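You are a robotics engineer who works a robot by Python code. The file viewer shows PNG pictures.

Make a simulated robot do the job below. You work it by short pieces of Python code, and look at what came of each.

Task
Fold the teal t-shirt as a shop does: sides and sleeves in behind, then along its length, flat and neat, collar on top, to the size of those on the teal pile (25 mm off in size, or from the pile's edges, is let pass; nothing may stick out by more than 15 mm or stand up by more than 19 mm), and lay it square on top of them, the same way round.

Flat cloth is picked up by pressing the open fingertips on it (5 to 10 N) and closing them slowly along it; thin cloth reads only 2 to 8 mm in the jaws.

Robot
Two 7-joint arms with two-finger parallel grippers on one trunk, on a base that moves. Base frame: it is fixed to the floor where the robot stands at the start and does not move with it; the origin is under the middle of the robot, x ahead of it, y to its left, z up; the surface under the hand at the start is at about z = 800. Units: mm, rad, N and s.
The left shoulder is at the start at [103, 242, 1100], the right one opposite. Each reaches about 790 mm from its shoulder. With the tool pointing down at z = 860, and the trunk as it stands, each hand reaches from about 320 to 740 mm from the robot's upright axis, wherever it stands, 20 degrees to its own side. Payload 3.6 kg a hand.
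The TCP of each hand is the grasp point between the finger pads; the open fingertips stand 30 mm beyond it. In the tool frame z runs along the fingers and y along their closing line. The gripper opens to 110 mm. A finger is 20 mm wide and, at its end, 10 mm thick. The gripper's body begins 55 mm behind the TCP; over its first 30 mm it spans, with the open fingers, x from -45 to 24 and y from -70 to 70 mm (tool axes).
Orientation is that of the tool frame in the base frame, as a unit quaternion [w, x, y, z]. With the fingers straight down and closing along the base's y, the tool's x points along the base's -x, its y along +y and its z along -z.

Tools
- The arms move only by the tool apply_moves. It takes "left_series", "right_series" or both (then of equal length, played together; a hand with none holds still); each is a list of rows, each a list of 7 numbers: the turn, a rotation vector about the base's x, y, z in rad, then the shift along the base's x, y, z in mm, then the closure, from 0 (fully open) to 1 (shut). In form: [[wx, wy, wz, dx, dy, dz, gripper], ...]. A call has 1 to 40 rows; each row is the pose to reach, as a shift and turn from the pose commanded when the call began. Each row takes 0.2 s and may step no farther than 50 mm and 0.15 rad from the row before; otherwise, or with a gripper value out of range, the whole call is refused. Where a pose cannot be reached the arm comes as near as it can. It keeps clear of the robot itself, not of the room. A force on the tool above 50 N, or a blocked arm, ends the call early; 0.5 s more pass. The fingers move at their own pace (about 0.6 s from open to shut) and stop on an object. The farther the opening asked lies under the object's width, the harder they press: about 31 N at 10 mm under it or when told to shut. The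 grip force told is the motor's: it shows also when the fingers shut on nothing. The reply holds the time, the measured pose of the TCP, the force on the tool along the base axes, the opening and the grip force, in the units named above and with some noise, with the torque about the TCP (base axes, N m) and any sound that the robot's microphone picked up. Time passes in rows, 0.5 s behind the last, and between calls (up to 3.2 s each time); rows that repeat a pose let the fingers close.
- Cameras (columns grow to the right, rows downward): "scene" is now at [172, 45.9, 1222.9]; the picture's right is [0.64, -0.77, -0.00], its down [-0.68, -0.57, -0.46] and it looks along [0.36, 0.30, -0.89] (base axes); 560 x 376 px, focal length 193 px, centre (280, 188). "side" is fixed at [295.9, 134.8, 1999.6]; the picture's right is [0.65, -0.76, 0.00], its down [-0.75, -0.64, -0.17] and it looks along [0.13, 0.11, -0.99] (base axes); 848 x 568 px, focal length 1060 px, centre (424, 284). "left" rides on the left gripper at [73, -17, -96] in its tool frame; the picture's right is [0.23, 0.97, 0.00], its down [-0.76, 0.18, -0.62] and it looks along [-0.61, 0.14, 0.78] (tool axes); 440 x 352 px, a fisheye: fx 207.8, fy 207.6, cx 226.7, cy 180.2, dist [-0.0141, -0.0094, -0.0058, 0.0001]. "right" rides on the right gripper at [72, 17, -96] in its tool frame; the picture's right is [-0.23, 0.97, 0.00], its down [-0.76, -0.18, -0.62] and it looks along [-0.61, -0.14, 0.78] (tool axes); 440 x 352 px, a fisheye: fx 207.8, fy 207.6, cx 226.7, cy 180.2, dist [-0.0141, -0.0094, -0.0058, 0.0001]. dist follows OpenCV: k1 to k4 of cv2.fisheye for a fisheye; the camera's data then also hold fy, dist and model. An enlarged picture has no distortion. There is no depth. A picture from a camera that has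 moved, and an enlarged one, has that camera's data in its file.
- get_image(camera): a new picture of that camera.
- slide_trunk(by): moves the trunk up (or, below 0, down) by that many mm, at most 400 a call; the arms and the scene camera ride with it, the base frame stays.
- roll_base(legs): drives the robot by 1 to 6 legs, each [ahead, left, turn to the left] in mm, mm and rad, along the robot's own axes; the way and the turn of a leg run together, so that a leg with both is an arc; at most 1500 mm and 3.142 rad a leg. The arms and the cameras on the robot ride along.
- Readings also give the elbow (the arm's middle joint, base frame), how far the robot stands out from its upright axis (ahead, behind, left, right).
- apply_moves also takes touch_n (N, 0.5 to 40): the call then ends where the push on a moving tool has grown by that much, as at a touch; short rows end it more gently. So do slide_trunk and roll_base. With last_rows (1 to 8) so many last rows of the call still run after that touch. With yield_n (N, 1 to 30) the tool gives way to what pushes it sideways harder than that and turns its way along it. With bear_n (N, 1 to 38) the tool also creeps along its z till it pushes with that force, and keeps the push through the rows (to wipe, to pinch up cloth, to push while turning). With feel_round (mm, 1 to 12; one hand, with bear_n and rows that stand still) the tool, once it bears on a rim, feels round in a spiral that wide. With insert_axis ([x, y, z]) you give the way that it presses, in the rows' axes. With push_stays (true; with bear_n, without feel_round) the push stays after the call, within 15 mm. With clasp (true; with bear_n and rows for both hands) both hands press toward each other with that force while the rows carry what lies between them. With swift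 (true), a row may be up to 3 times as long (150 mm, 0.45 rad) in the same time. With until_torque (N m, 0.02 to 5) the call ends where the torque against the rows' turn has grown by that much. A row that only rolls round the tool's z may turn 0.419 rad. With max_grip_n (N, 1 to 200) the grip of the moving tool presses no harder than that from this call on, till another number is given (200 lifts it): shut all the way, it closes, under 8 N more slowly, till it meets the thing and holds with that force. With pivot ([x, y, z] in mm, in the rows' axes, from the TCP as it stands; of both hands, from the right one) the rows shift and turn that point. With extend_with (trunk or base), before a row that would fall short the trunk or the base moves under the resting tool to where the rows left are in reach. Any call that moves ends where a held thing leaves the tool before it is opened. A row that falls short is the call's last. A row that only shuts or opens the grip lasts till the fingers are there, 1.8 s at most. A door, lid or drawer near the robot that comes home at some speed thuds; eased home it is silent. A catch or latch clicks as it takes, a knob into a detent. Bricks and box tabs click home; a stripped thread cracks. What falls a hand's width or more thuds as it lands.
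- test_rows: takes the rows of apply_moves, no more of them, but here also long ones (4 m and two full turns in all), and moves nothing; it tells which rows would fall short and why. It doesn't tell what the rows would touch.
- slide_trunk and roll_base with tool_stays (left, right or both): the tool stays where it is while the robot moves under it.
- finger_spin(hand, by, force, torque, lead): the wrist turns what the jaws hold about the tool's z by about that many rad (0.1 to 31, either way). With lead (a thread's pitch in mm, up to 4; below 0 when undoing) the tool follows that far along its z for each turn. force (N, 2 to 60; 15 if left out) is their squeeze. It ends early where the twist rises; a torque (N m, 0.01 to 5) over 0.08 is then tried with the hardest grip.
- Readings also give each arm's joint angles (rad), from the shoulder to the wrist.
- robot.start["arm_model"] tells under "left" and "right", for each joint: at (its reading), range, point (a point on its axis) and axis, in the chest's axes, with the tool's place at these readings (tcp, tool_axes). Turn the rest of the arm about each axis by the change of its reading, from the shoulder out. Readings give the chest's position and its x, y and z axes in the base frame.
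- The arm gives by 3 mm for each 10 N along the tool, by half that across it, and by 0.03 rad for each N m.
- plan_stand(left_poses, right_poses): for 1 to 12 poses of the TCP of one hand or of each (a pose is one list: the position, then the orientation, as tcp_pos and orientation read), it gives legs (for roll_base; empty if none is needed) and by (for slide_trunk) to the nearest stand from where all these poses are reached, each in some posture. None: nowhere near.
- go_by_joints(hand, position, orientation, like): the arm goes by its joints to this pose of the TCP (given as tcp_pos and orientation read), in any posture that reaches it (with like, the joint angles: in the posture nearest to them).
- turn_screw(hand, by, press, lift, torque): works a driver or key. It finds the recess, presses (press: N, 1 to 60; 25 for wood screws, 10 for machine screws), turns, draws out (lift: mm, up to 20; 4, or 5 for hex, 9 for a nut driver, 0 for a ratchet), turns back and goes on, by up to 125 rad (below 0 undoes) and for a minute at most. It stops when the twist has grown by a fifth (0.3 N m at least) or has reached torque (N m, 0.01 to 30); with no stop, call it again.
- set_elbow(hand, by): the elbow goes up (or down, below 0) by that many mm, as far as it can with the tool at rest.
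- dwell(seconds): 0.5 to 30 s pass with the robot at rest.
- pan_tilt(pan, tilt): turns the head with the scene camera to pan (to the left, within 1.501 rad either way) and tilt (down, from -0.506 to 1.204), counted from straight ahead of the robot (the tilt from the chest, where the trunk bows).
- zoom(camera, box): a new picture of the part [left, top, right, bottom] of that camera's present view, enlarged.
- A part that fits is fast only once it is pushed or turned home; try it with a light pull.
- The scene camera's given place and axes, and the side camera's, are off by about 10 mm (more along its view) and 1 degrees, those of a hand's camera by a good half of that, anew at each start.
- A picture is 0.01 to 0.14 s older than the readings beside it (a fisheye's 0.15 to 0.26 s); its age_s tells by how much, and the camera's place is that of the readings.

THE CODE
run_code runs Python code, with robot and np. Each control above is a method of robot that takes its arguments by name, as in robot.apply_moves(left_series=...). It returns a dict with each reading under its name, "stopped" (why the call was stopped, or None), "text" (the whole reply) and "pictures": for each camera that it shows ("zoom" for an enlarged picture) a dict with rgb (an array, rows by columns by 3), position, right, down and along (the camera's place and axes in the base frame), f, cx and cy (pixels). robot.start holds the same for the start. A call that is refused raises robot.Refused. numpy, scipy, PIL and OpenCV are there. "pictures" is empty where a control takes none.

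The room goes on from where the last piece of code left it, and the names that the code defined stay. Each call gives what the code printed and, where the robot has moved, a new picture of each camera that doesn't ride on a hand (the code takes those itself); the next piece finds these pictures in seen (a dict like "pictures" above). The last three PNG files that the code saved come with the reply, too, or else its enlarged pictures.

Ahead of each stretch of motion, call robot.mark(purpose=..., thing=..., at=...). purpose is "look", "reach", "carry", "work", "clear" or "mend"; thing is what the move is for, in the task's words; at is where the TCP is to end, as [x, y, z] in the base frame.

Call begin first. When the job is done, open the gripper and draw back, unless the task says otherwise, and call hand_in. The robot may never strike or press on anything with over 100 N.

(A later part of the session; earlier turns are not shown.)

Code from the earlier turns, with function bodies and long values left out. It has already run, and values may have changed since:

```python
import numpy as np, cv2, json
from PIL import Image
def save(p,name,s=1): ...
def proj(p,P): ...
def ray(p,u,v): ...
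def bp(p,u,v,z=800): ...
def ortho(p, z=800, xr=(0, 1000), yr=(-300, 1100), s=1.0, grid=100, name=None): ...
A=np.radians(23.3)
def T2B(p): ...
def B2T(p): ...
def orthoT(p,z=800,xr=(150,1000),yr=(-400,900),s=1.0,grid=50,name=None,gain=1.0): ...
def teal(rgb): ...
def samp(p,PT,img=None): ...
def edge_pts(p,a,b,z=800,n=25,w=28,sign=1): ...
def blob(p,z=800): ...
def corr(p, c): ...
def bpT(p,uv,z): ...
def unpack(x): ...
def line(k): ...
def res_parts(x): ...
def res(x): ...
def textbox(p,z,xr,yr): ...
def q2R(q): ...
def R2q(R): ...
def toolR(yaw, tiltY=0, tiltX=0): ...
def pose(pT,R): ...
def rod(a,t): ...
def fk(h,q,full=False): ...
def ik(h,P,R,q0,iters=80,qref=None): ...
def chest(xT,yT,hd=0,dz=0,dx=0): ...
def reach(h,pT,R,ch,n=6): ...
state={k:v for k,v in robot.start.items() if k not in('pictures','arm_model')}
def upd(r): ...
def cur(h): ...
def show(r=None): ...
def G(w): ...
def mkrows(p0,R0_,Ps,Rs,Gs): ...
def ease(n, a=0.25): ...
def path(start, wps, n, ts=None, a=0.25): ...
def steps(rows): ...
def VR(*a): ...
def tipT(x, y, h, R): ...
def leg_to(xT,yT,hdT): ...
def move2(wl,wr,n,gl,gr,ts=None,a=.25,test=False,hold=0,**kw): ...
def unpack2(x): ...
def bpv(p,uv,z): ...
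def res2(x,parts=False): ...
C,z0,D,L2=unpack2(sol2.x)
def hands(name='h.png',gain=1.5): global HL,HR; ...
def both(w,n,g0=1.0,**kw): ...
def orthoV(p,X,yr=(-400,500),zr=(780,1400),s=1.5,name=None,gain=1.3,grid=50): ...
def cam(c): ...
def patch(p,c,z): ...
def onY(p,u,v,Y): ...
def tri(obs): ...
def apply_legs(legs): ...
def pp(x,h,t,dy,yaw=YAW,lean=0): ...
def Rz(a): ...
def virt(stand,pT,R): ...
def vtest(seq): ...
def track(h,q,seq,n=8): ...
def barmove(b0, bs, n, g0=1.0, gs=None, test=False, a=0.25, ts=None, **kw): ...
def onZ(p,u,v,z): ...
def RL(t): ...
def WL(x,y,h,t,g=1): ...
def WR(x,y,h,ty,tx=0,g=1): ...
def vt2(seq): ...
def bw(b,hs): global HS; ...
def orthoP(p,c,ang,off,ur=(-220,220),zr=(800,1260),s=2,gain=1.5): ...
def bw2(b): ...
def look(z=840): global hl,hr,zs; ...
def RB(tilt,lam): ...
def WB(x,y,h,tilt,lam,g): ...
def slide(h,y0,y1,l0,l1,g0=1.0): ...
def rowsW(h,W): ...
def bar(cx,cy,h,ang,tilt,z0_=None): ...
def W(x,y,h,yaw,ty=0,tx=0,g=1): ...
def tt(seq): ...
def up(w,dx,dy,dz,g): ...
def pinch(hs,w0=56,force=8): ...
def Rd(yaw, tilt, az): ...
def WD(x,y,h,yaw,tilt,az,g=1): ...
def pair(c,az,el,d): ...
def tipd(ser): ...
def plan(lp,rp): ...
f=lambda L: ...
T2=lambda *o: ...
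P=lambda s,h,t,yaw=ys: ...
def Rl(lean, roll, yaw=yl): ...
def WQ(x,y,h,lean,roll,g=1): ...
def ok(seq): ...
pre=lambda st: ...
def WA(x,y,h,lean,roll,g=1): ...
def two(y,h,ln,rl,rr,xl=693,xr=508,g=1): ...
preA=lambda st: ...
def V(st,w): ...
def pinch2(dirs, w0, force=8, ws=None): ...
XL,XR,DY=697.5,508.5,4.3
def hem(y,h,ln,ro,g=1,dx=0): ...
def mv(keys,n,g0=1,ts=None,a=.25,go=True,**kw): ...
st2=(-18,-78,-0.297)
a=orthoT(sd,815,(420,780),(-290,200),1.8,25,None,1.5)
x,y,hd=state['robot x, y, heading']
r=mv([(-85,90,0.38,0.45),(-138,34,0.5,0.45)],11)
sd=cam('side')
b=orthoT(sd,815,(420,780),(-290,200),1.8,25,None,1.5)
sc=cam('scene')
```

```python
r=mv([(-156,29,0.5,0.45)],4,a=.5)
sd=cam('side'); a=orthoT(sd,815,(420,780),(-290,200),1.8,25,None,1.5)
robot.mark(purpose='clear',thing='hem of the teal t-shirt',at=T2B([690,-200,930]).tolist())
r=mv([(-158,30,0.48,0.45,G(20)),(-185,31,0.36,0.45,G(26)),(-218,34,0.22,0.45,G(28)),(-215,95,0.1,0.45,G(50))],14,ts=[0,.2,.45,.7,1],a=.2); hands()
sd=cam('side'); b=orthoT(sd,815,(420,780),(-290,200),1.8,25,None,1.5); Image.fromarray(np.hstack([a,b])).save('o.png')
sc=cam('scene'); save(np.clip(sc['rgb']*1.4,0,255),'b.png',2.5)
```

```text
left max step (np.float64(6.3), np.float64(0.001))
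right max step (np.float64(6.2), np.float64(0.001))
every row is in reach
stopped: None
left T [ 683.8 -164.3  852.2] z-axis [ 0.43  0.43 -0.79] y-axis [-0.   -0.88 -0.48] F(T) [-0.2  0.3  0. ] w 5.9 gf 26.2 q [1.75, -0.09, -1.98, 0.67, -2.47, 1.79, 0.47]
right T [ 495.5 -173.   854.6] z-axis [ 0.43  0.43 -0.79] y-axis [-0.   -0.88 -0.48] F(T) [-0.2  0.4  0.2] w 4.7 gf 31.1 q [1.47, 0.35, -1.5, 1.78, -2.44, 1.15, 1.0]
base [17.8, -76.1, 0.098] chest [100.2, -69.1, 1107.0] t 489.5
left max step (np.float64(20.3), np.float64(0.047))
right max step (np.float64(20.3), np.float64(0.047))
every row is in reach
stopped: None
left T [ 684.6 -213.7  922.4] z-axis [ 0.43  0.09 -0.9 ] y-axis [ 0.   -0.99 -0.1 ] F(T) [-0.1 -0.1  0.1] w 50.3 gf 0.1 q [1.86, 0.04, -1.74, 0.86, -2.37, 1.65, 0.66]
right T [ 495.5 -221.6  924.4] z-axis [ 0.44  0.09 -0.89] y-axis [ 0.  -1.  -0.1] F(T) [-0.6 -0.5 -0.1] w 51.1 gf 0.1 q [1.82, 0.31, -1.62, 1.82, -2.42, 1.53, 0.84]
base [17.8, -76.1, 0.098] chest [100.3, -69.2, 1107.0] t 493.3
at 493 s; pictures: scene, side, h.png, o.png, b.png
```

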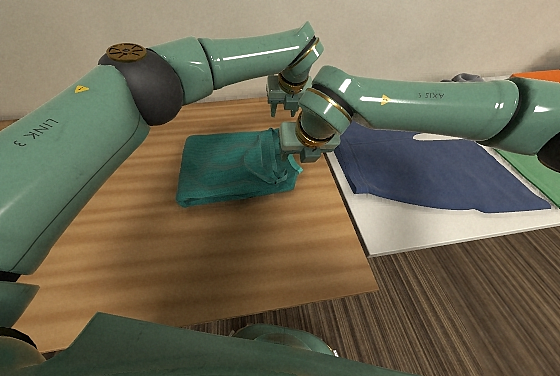

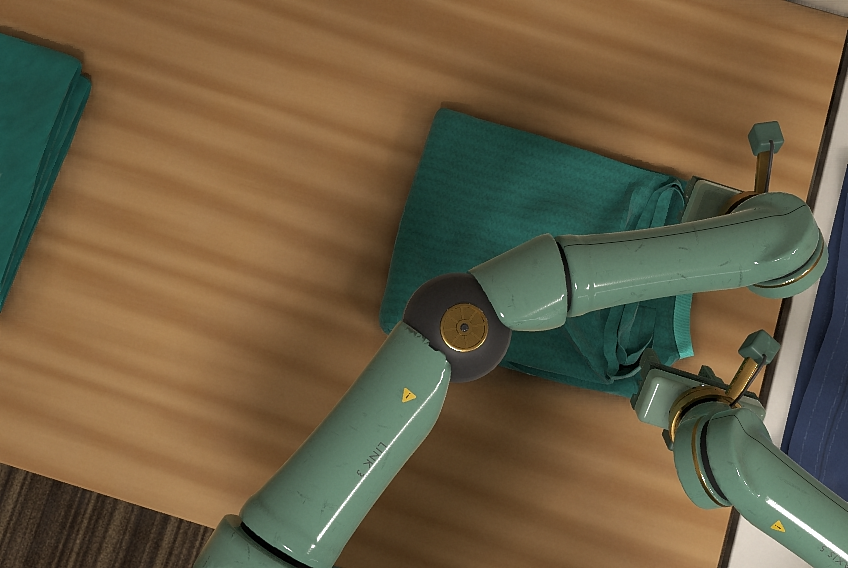

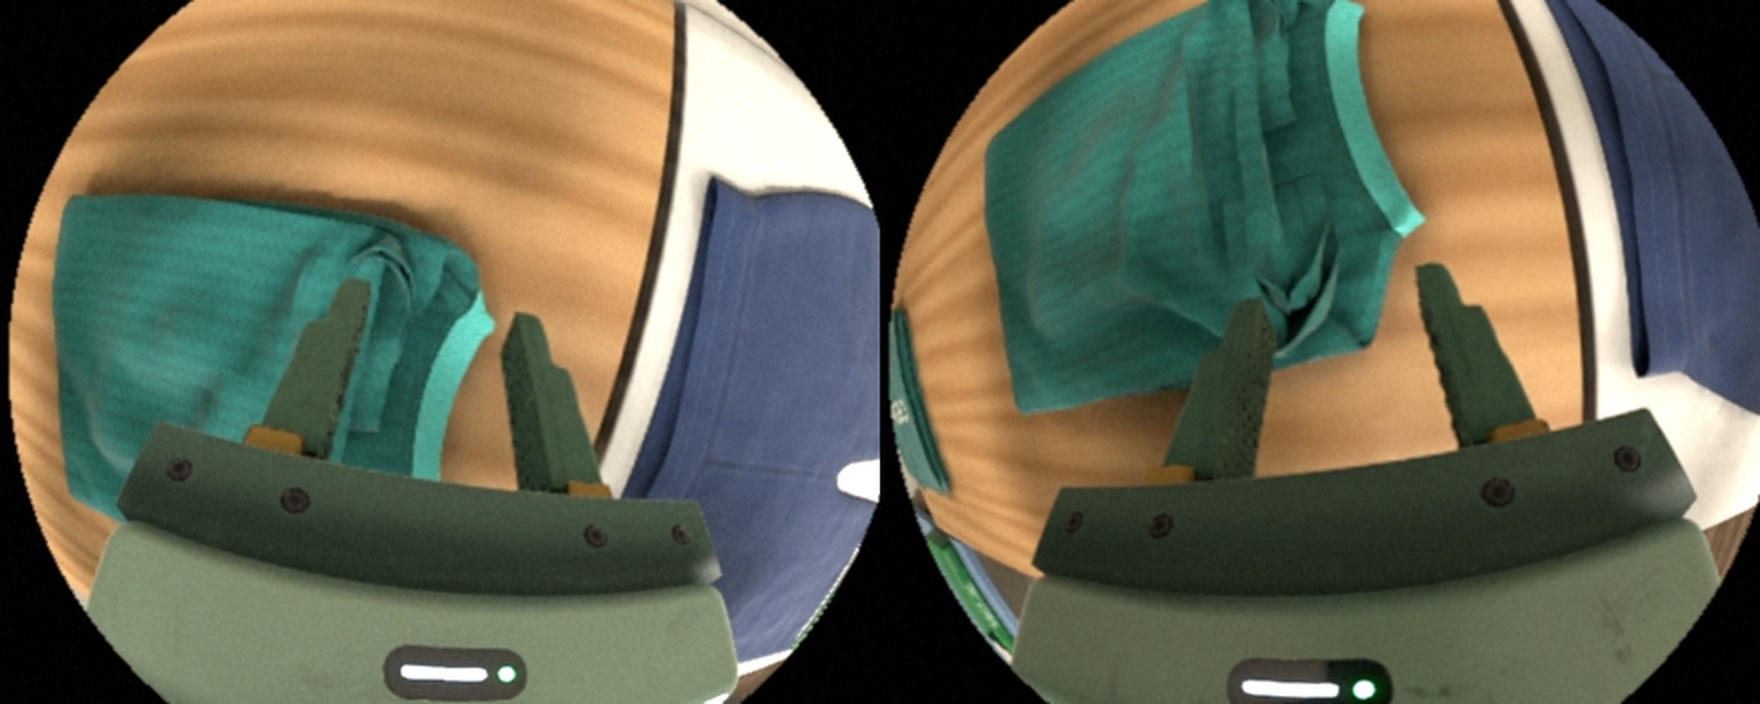

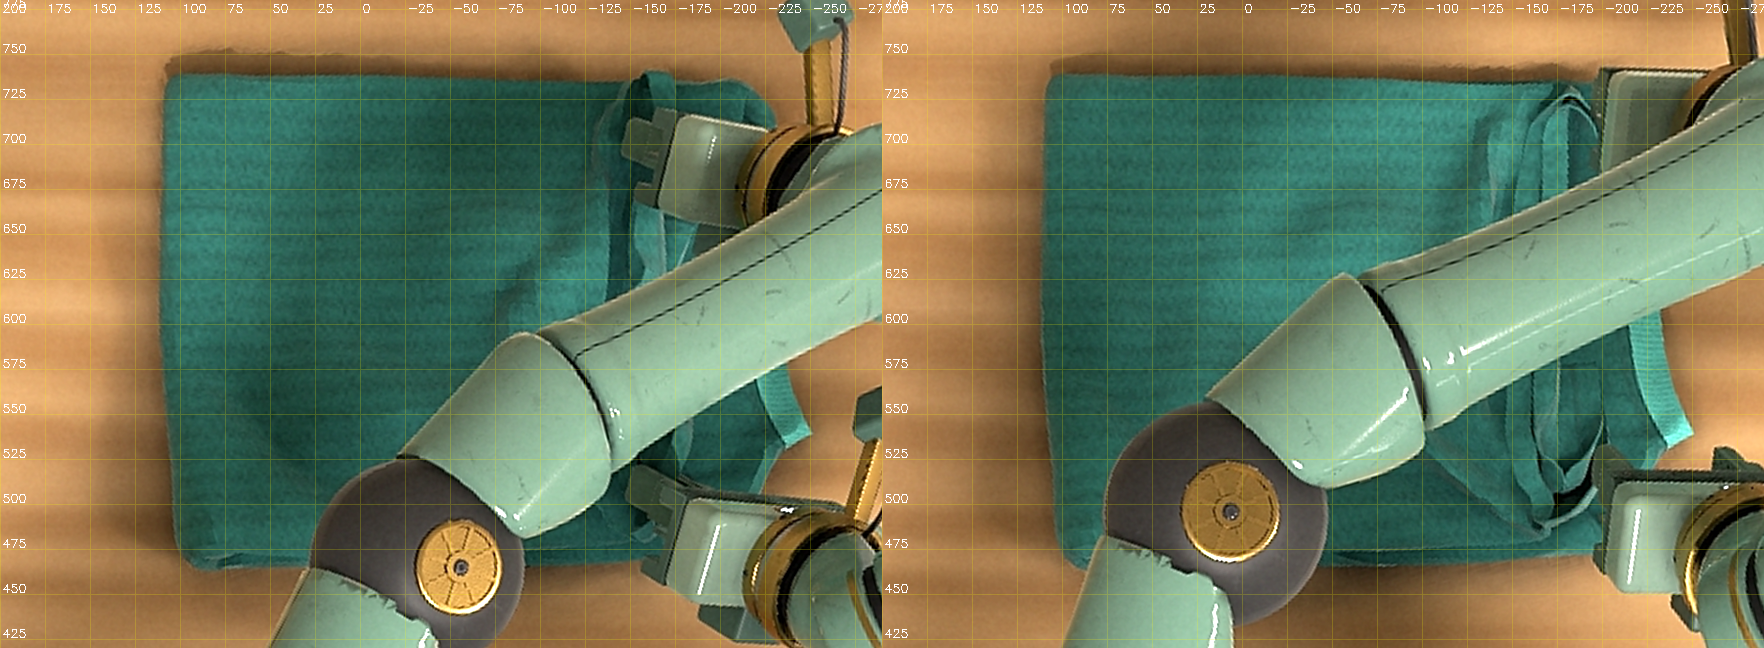

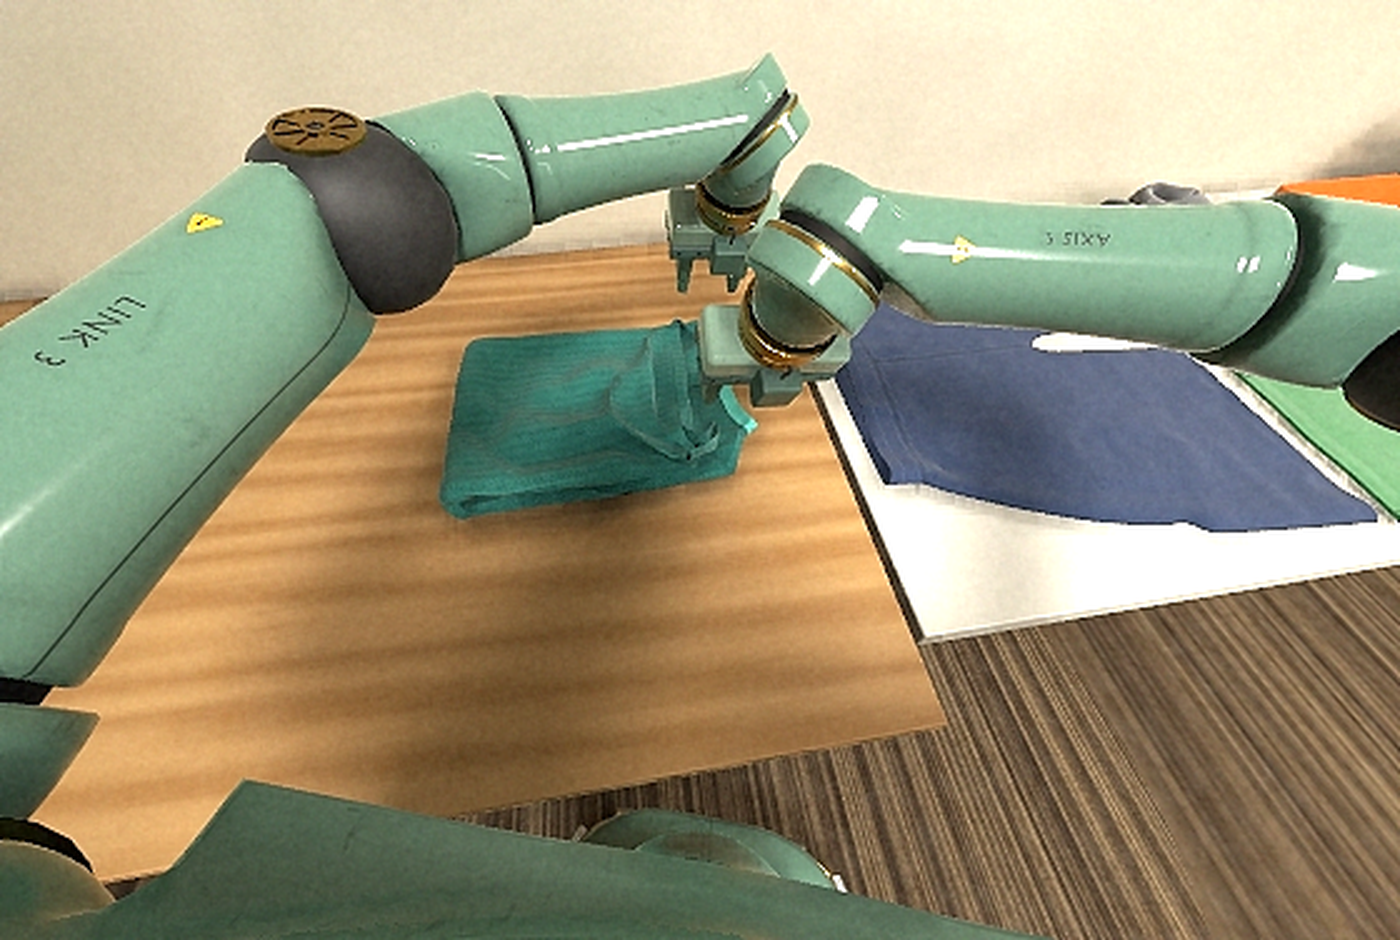

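```python
zs=corr(robot.zoom(camera='scene',box=[235,120,310,200])['pictures']['zoom'],C['scene']); save(np.clip(zs['rgb']*1.8,0,255),'z.png',2.4)
zl=corr(robot.zoom(camera='left',box=[130,90,260,230])['pictures']['zoom'],C['left'])
zr=corr(robot.zoom(camera='right',box=[120,0,280,190])['pictures']['zoom'],C['right'])
im=[Image.fromarray(np.clip(z['rgb']*1.9,0,255).astype(np.uint8)) for z in (zl,zr)]; im=[i.resize((int(i.width*950/i.height),950),Image.LANCZOS) for i in im]
Image.fromarray(np.hstack([np.array(i) for i in im])).save('a.png')
zd=corr(robot.zoom(camera='side',box=[560,160,730,410])['pictures']['zoom'],C['side']); save(np.clip(zd['rgb']*1.9,0,255),'b.png',1.4)
print(zs['rgb'].shape,zl['rgb'].shape,zr['rgb'].shape,zd['rgb'].shape)
```

```text
(376, 560, 3) (440, 440, 3) (440, 440, 3) (568, 848, 3)
at 493 s; pictures: z.png, a.png, b.png
```

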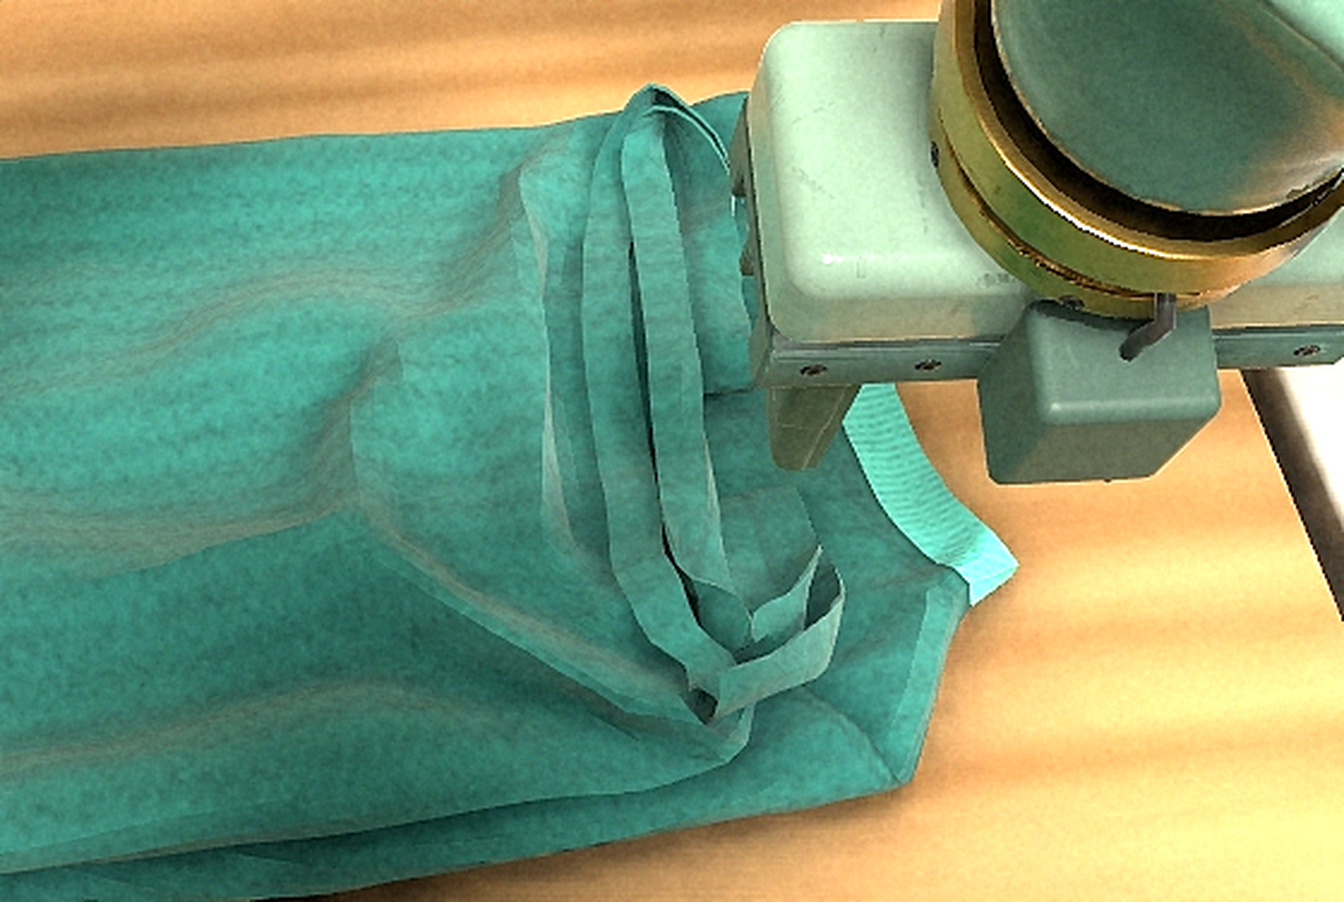

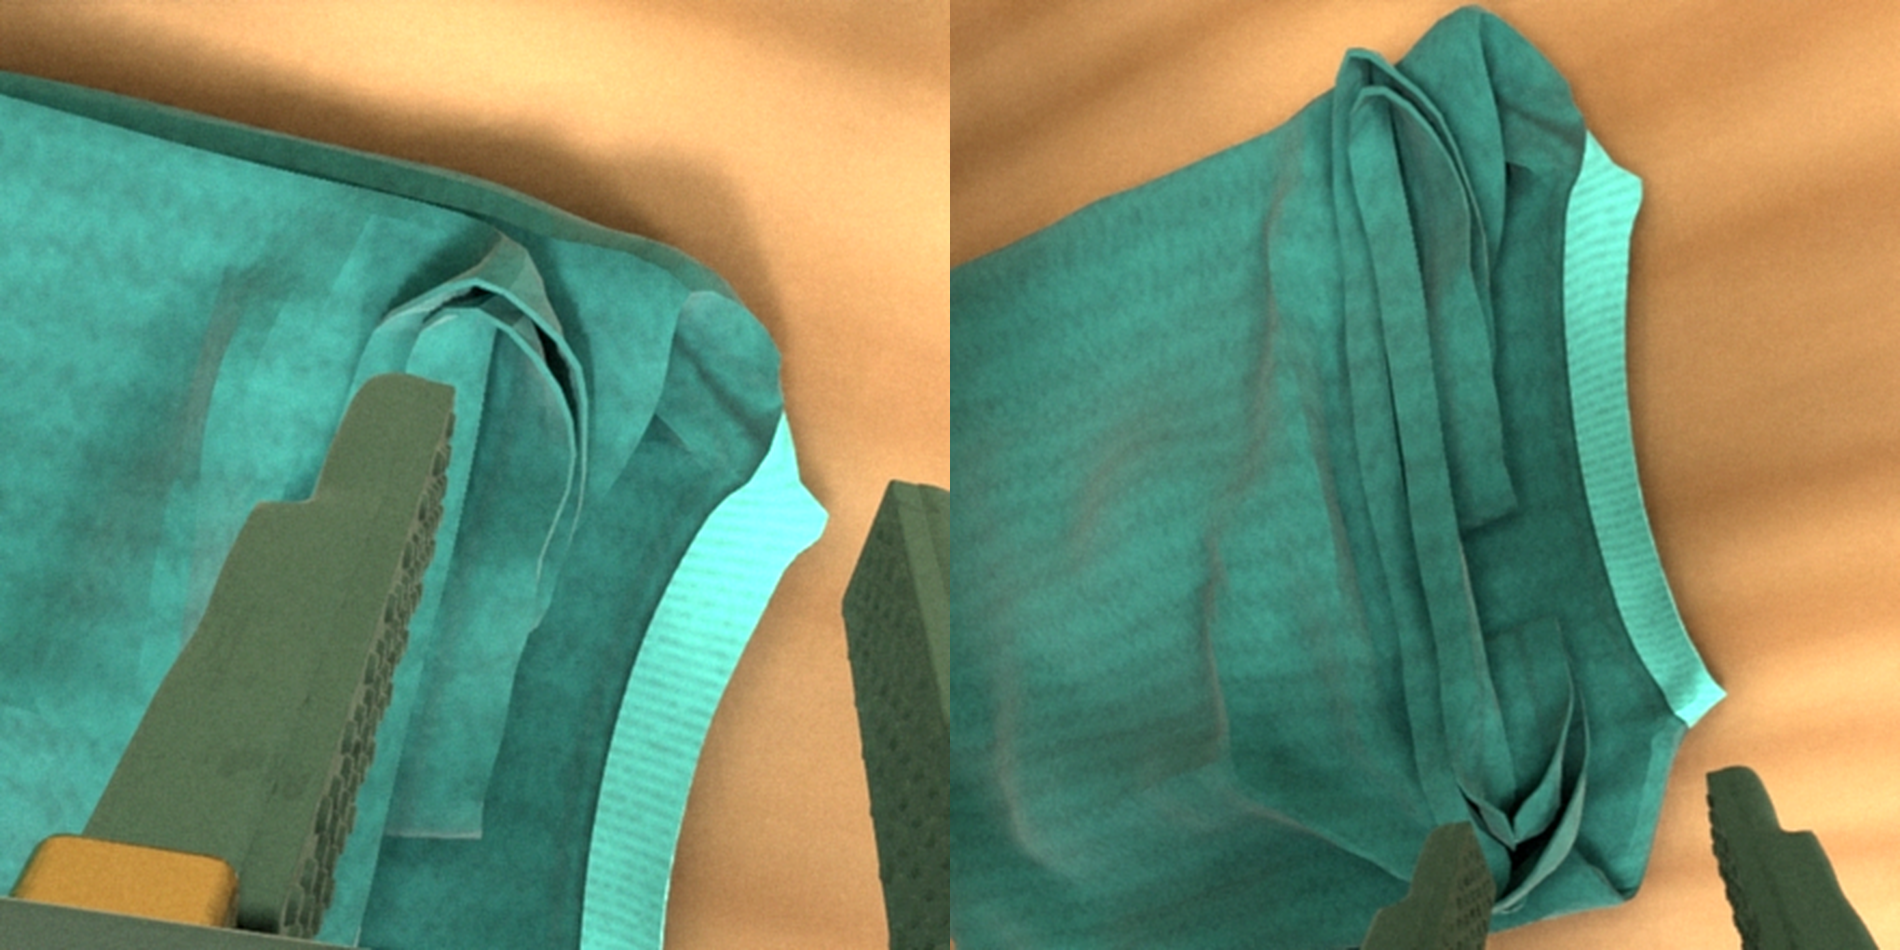

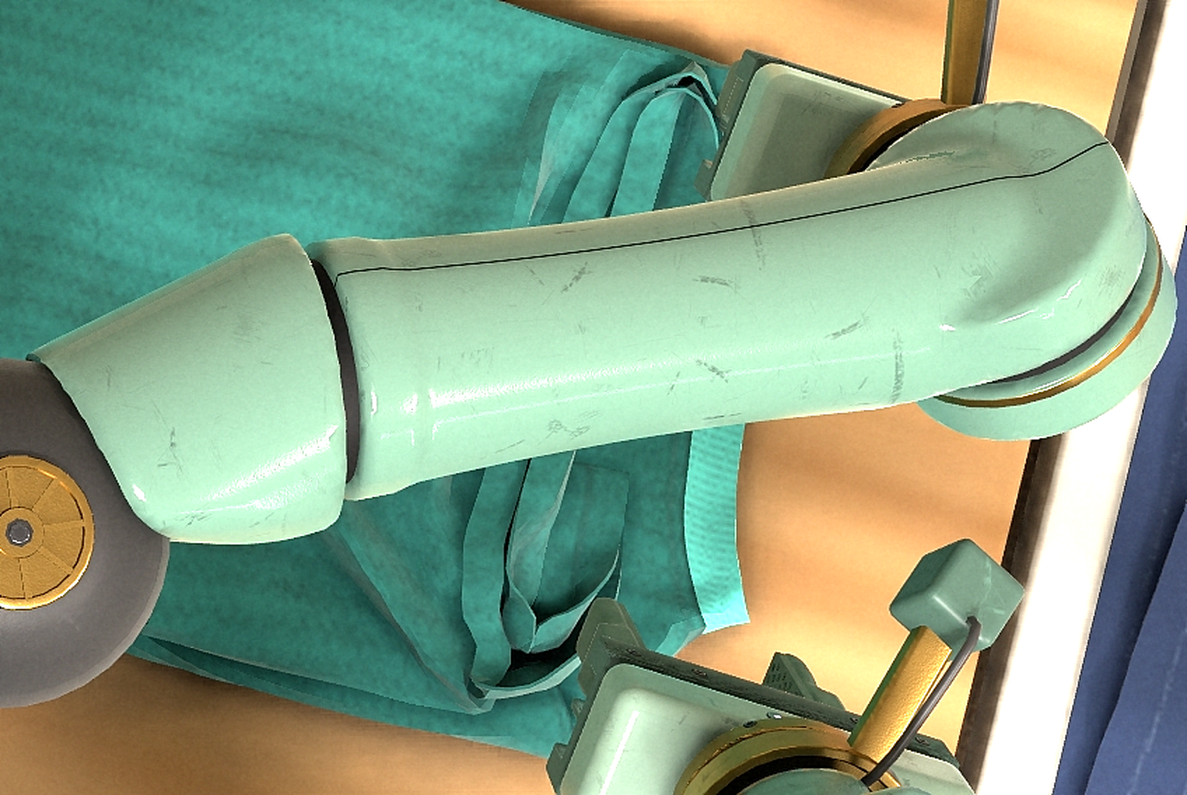

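```python
k=950/440
S=lambda u,v:(zs,u/2.4,v/2.4); Rz_=lambda u,v:(zr,(u-950)/k,v/k); Lz=lambda u,v:(zl,u/k,v/k); Dz=lambda u,v:(zd,u/1.4,v/1.4)
print('near outer V',tri([S(712,722),Rz_(1497,912),Dz(482,695)]))
print('near inner V',tri([S(750,650),Rz_(1512,847),Dz(537,652)]))
print('near flap corner',tri([S(797,487),Rz_(1558,620),Dz(628,478)]))
print('far top',tri([S(652,86),Rz_(1355,50),Lz(478,285),Dz(695,65)]))
print('far inner top',tri([S(660,108),Rz_(1372,88),Lz(465,308),Dz(690,85)]))
print('far flap corner',tri([Rz_(1517,510),Lz(480,835)]))
print('near collar tip',tri([S(1018,568),Rz_(1725,695),Dz(748,622)]))
print('far collar tip',tri([Rz_(1642,182),Lz(828,517)]))
print('near shoulder corner',tri([S(908,782),Rz_(1635,897)]))
print('hump',tri([S(355,505),Rz_(1220,765)]))
a=orthoT(zr,825,(450,760),(-270,-60),3,25,None,1.9); b=orthoT(zs,825,(450,760),(-270,-60),3,25,None,1.8); c=orthoT(zl,825,(450,760),(-270,-60),3,25,None,1.9)
Image.fromarray(np.hstack([a,b,c])).save('o.png')
```

```text
near outer V (array([ 483.6, -163.1,  827.7]), np.float64(2.9))
near inner V (array([ 504.4, -175.8,  828.5]), np.float64(3.6))
near flap corner (array([ 579.4, -199.2,  801.1]), np.float64(2.5))
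far top (array([ 721.7, -177.5,  833.6]), np.float64(5.3))
far inner top (array([ 716.5, -177.9,  829.6]), np.float64(7.3))
far flap corner (array([ 613.4, -191.1,  805.6]), np.float64(4.3))
near collar tip (array([ 540.9, -252.8,  802. ]), np.float64(2.1))
far collar tip (array([ 691.1, -246.9,  798.1]), np.float64(4.7))
near shoulder corner (array([ 475.4, -209.3,  802.8]), np.float64(1.8))
hump (array([551.7, -81.6, 843.1]), np.float64(1.4))
at 493 s; pictures: o.png
```

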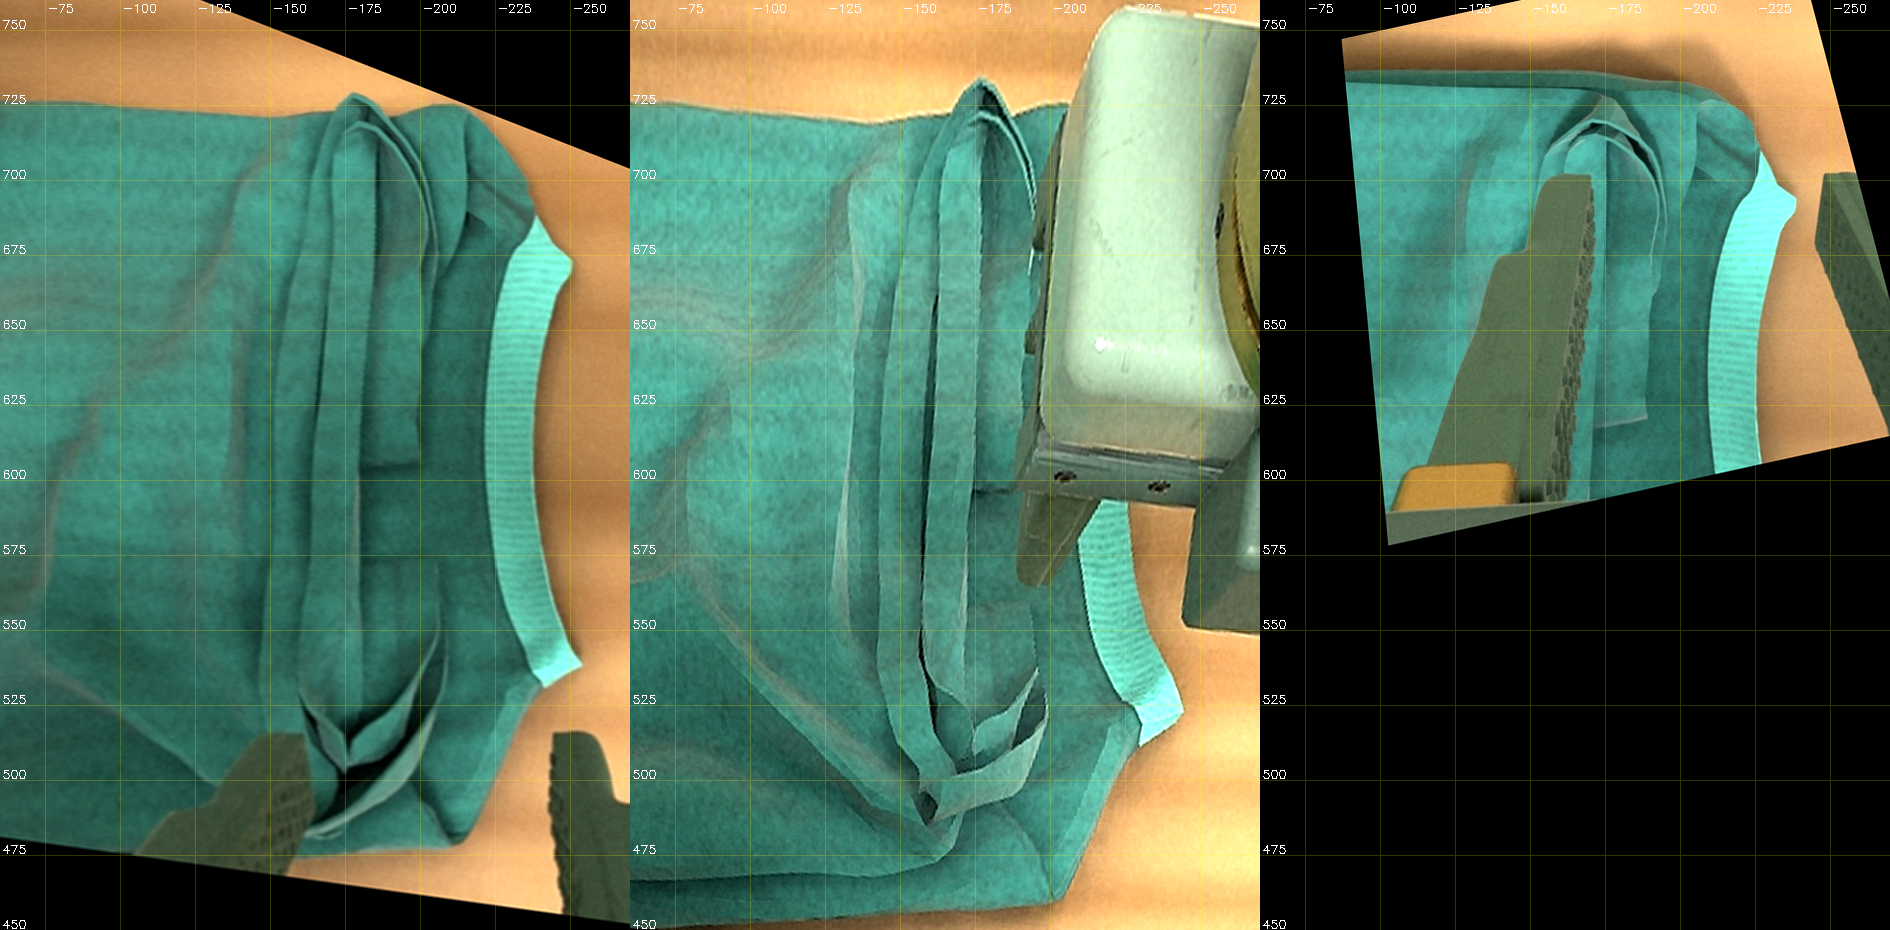

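```python
XL,XR=690,517; g8=G(8)
robot.mark(purpose='mend',thing='turned-back hem of the teal t-shirt',at=T2B([690,-215,846]).tolist())
r=mv([(-150,70,0,0.35,G(20)),(-122,42,-0.1,0.3,g8),(-128,21,-0.15,0.28,g8)],10,g0=G(50),ts=[0,.45,.8,1],a=.3); hands()
zs=corr(robot.zoom(camera='scene',box=[215,115,310,205])['pictures']['zoom'],C['scene']); save(np.clip(zs['rgb']*1.8,0,255),'z.png',2.4)
```

```text
left max step (np.float64(20.9), np.float64(0.041))
right max step (np.float64(20.9), np.float64(0.041))
every row is in reach
stopped: None
left T [ 681.9 -119.4  849.3] z-axis [ 0.27 -0.14 -0.95] y-axis [ 0.   -0.99  0.15] F(T) [-0.   0.4  0.1] w 9.0 gf 0.1 q [1.67, 0.47, -1.58, 1.22, -2.25, 1.43, 0.72]
right T [ 508.9 -127.9  851. ] z-axis [ 0.27 -0.14 -0.95] y-axis [ 0.   -0.99  0.15] F(T) [-0.5 -0.6 -0.1] w 8.6 gf 0.1 q [1.79, -0.18, -1.79, 1.31, -2.35, 1.67, 0.72]
base [17.8, -76.1, 0.098] chest [100.2, -69.0, 1107.0] t 496.3
at 496 s; pictures: scene, side, h.png, z.png
```

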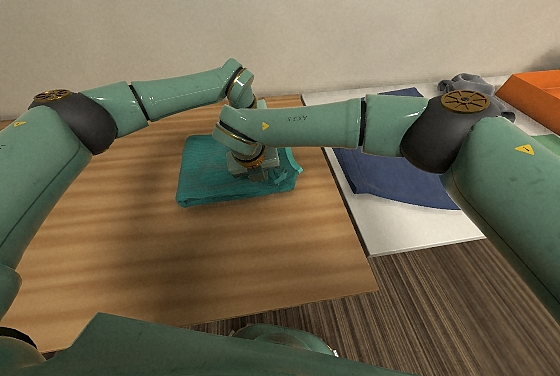

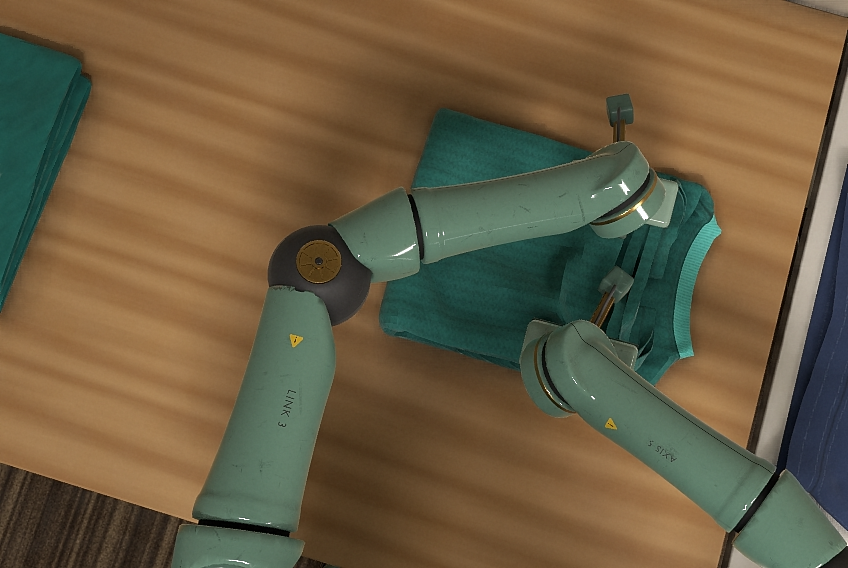

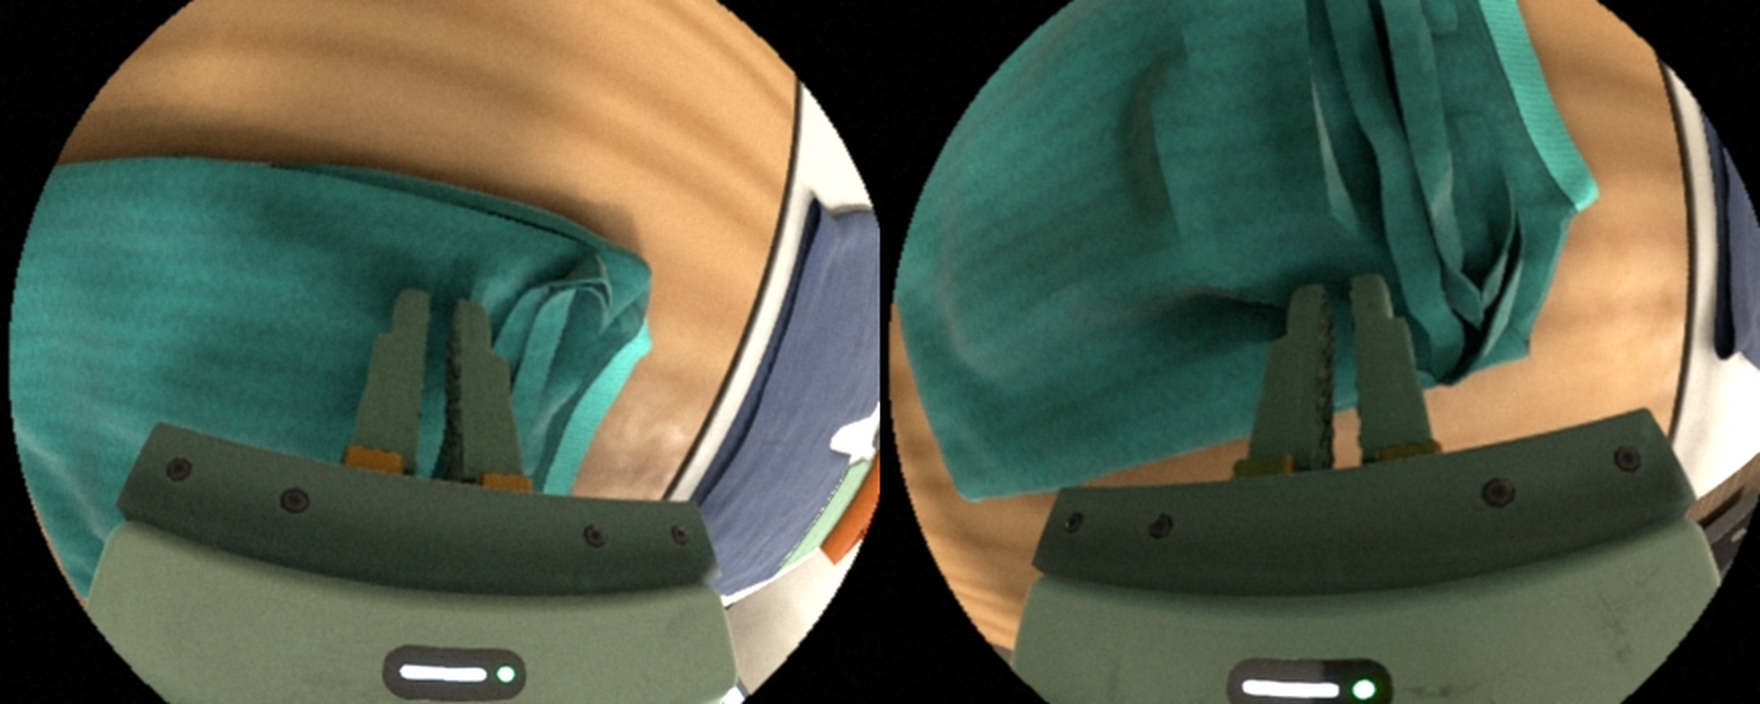

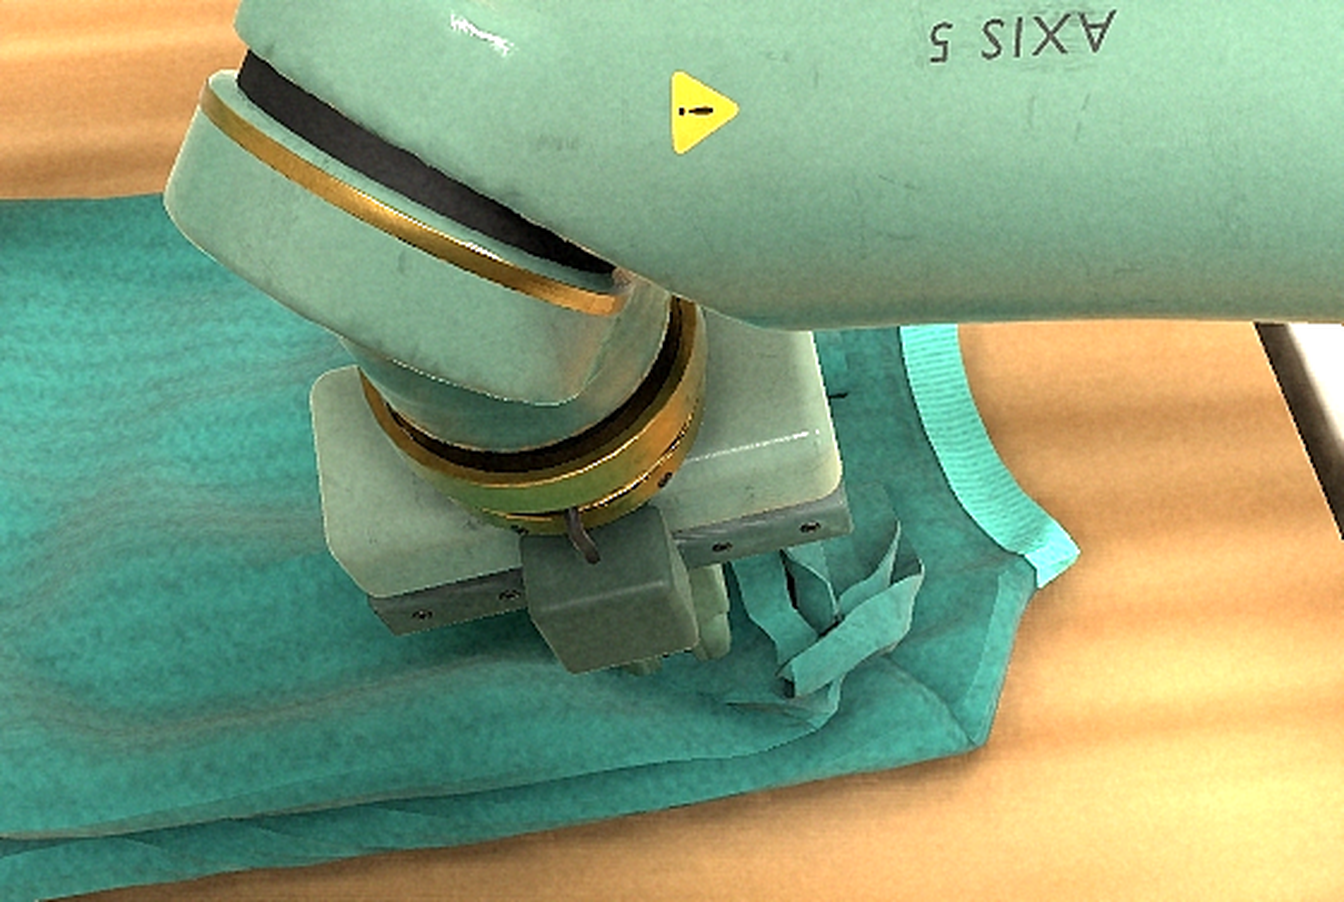

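```python
r=mv([(-155,18,-0.15,0.28,g8),(-190,16,-0.15,0.28,g8),(-214,16,-0.15,0.3,g8),(-222,35,-0.12,0.33,g8),(-215,100,-0.05,0.4,G(30))],15,g0=g8,ts=[0,.22,.45,.63,.76,1],a=.2); hands()
zs=corr(robot.zoom(camera='scene',box=[215,115,310,205])['pictures']['zoom'],C['scene']); save(np.clip(zs['rgb']*1.8,0,255),'z.png',2.4)
zr=corr(robot.zoom(camera='right',box=[100,0,300,210])['pictures']['zoom'],C['right']); zl=corr(robot.zoom(camera='left',box=[110,70,280,240])['pictures']['zoom'],C['left'])
a=orthoT(zr,815,(450,760),(-270,-60),3,25,None,1.9); b=orthoT(zs,815,(450,760),(-270,-60),3,25,None,1.8); c=orthoT(zl,815,(450,760),(-270,-60),3,25,None,1.9)
Image.fromarray(np.hstack([a,b,c])).save('o.png')
```

```text
left max step (np.float64(21.0), np.float64(0.032))
right max step (np.float64(21.0), np.float64(0.032))
every row is in reach
stopped: None
left T [ 679.2 -209.   928. ] z-axis [ 0.39 -0.04 -0.92] y-axis [-0.   -1.    0.05] F(T) [ 0.1 -0.  -0.2] w 30.4 gf 0.1 q [1.85, 0.17, -1.66, 1.01, -2.31, 1.58, 0.74]
right T [ 505.1 -218.2  930.1] z-axis [ 0.39 -0.05 -0.92] y-axis [ 0.   -1.    0.05] F(T) [-0.6 -0.7 -0.2] w 30.4 gf 0.1 q [1.92, 0.2, -1.7, 1.7, -2.35, 1.62, 0.76]
base [17.8, -76.1, 0.098] chest [100.4, -69.2, 1107.0] t 499.9
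at 500 s; pictures: scene, side, h.png, z.png, o.png
```

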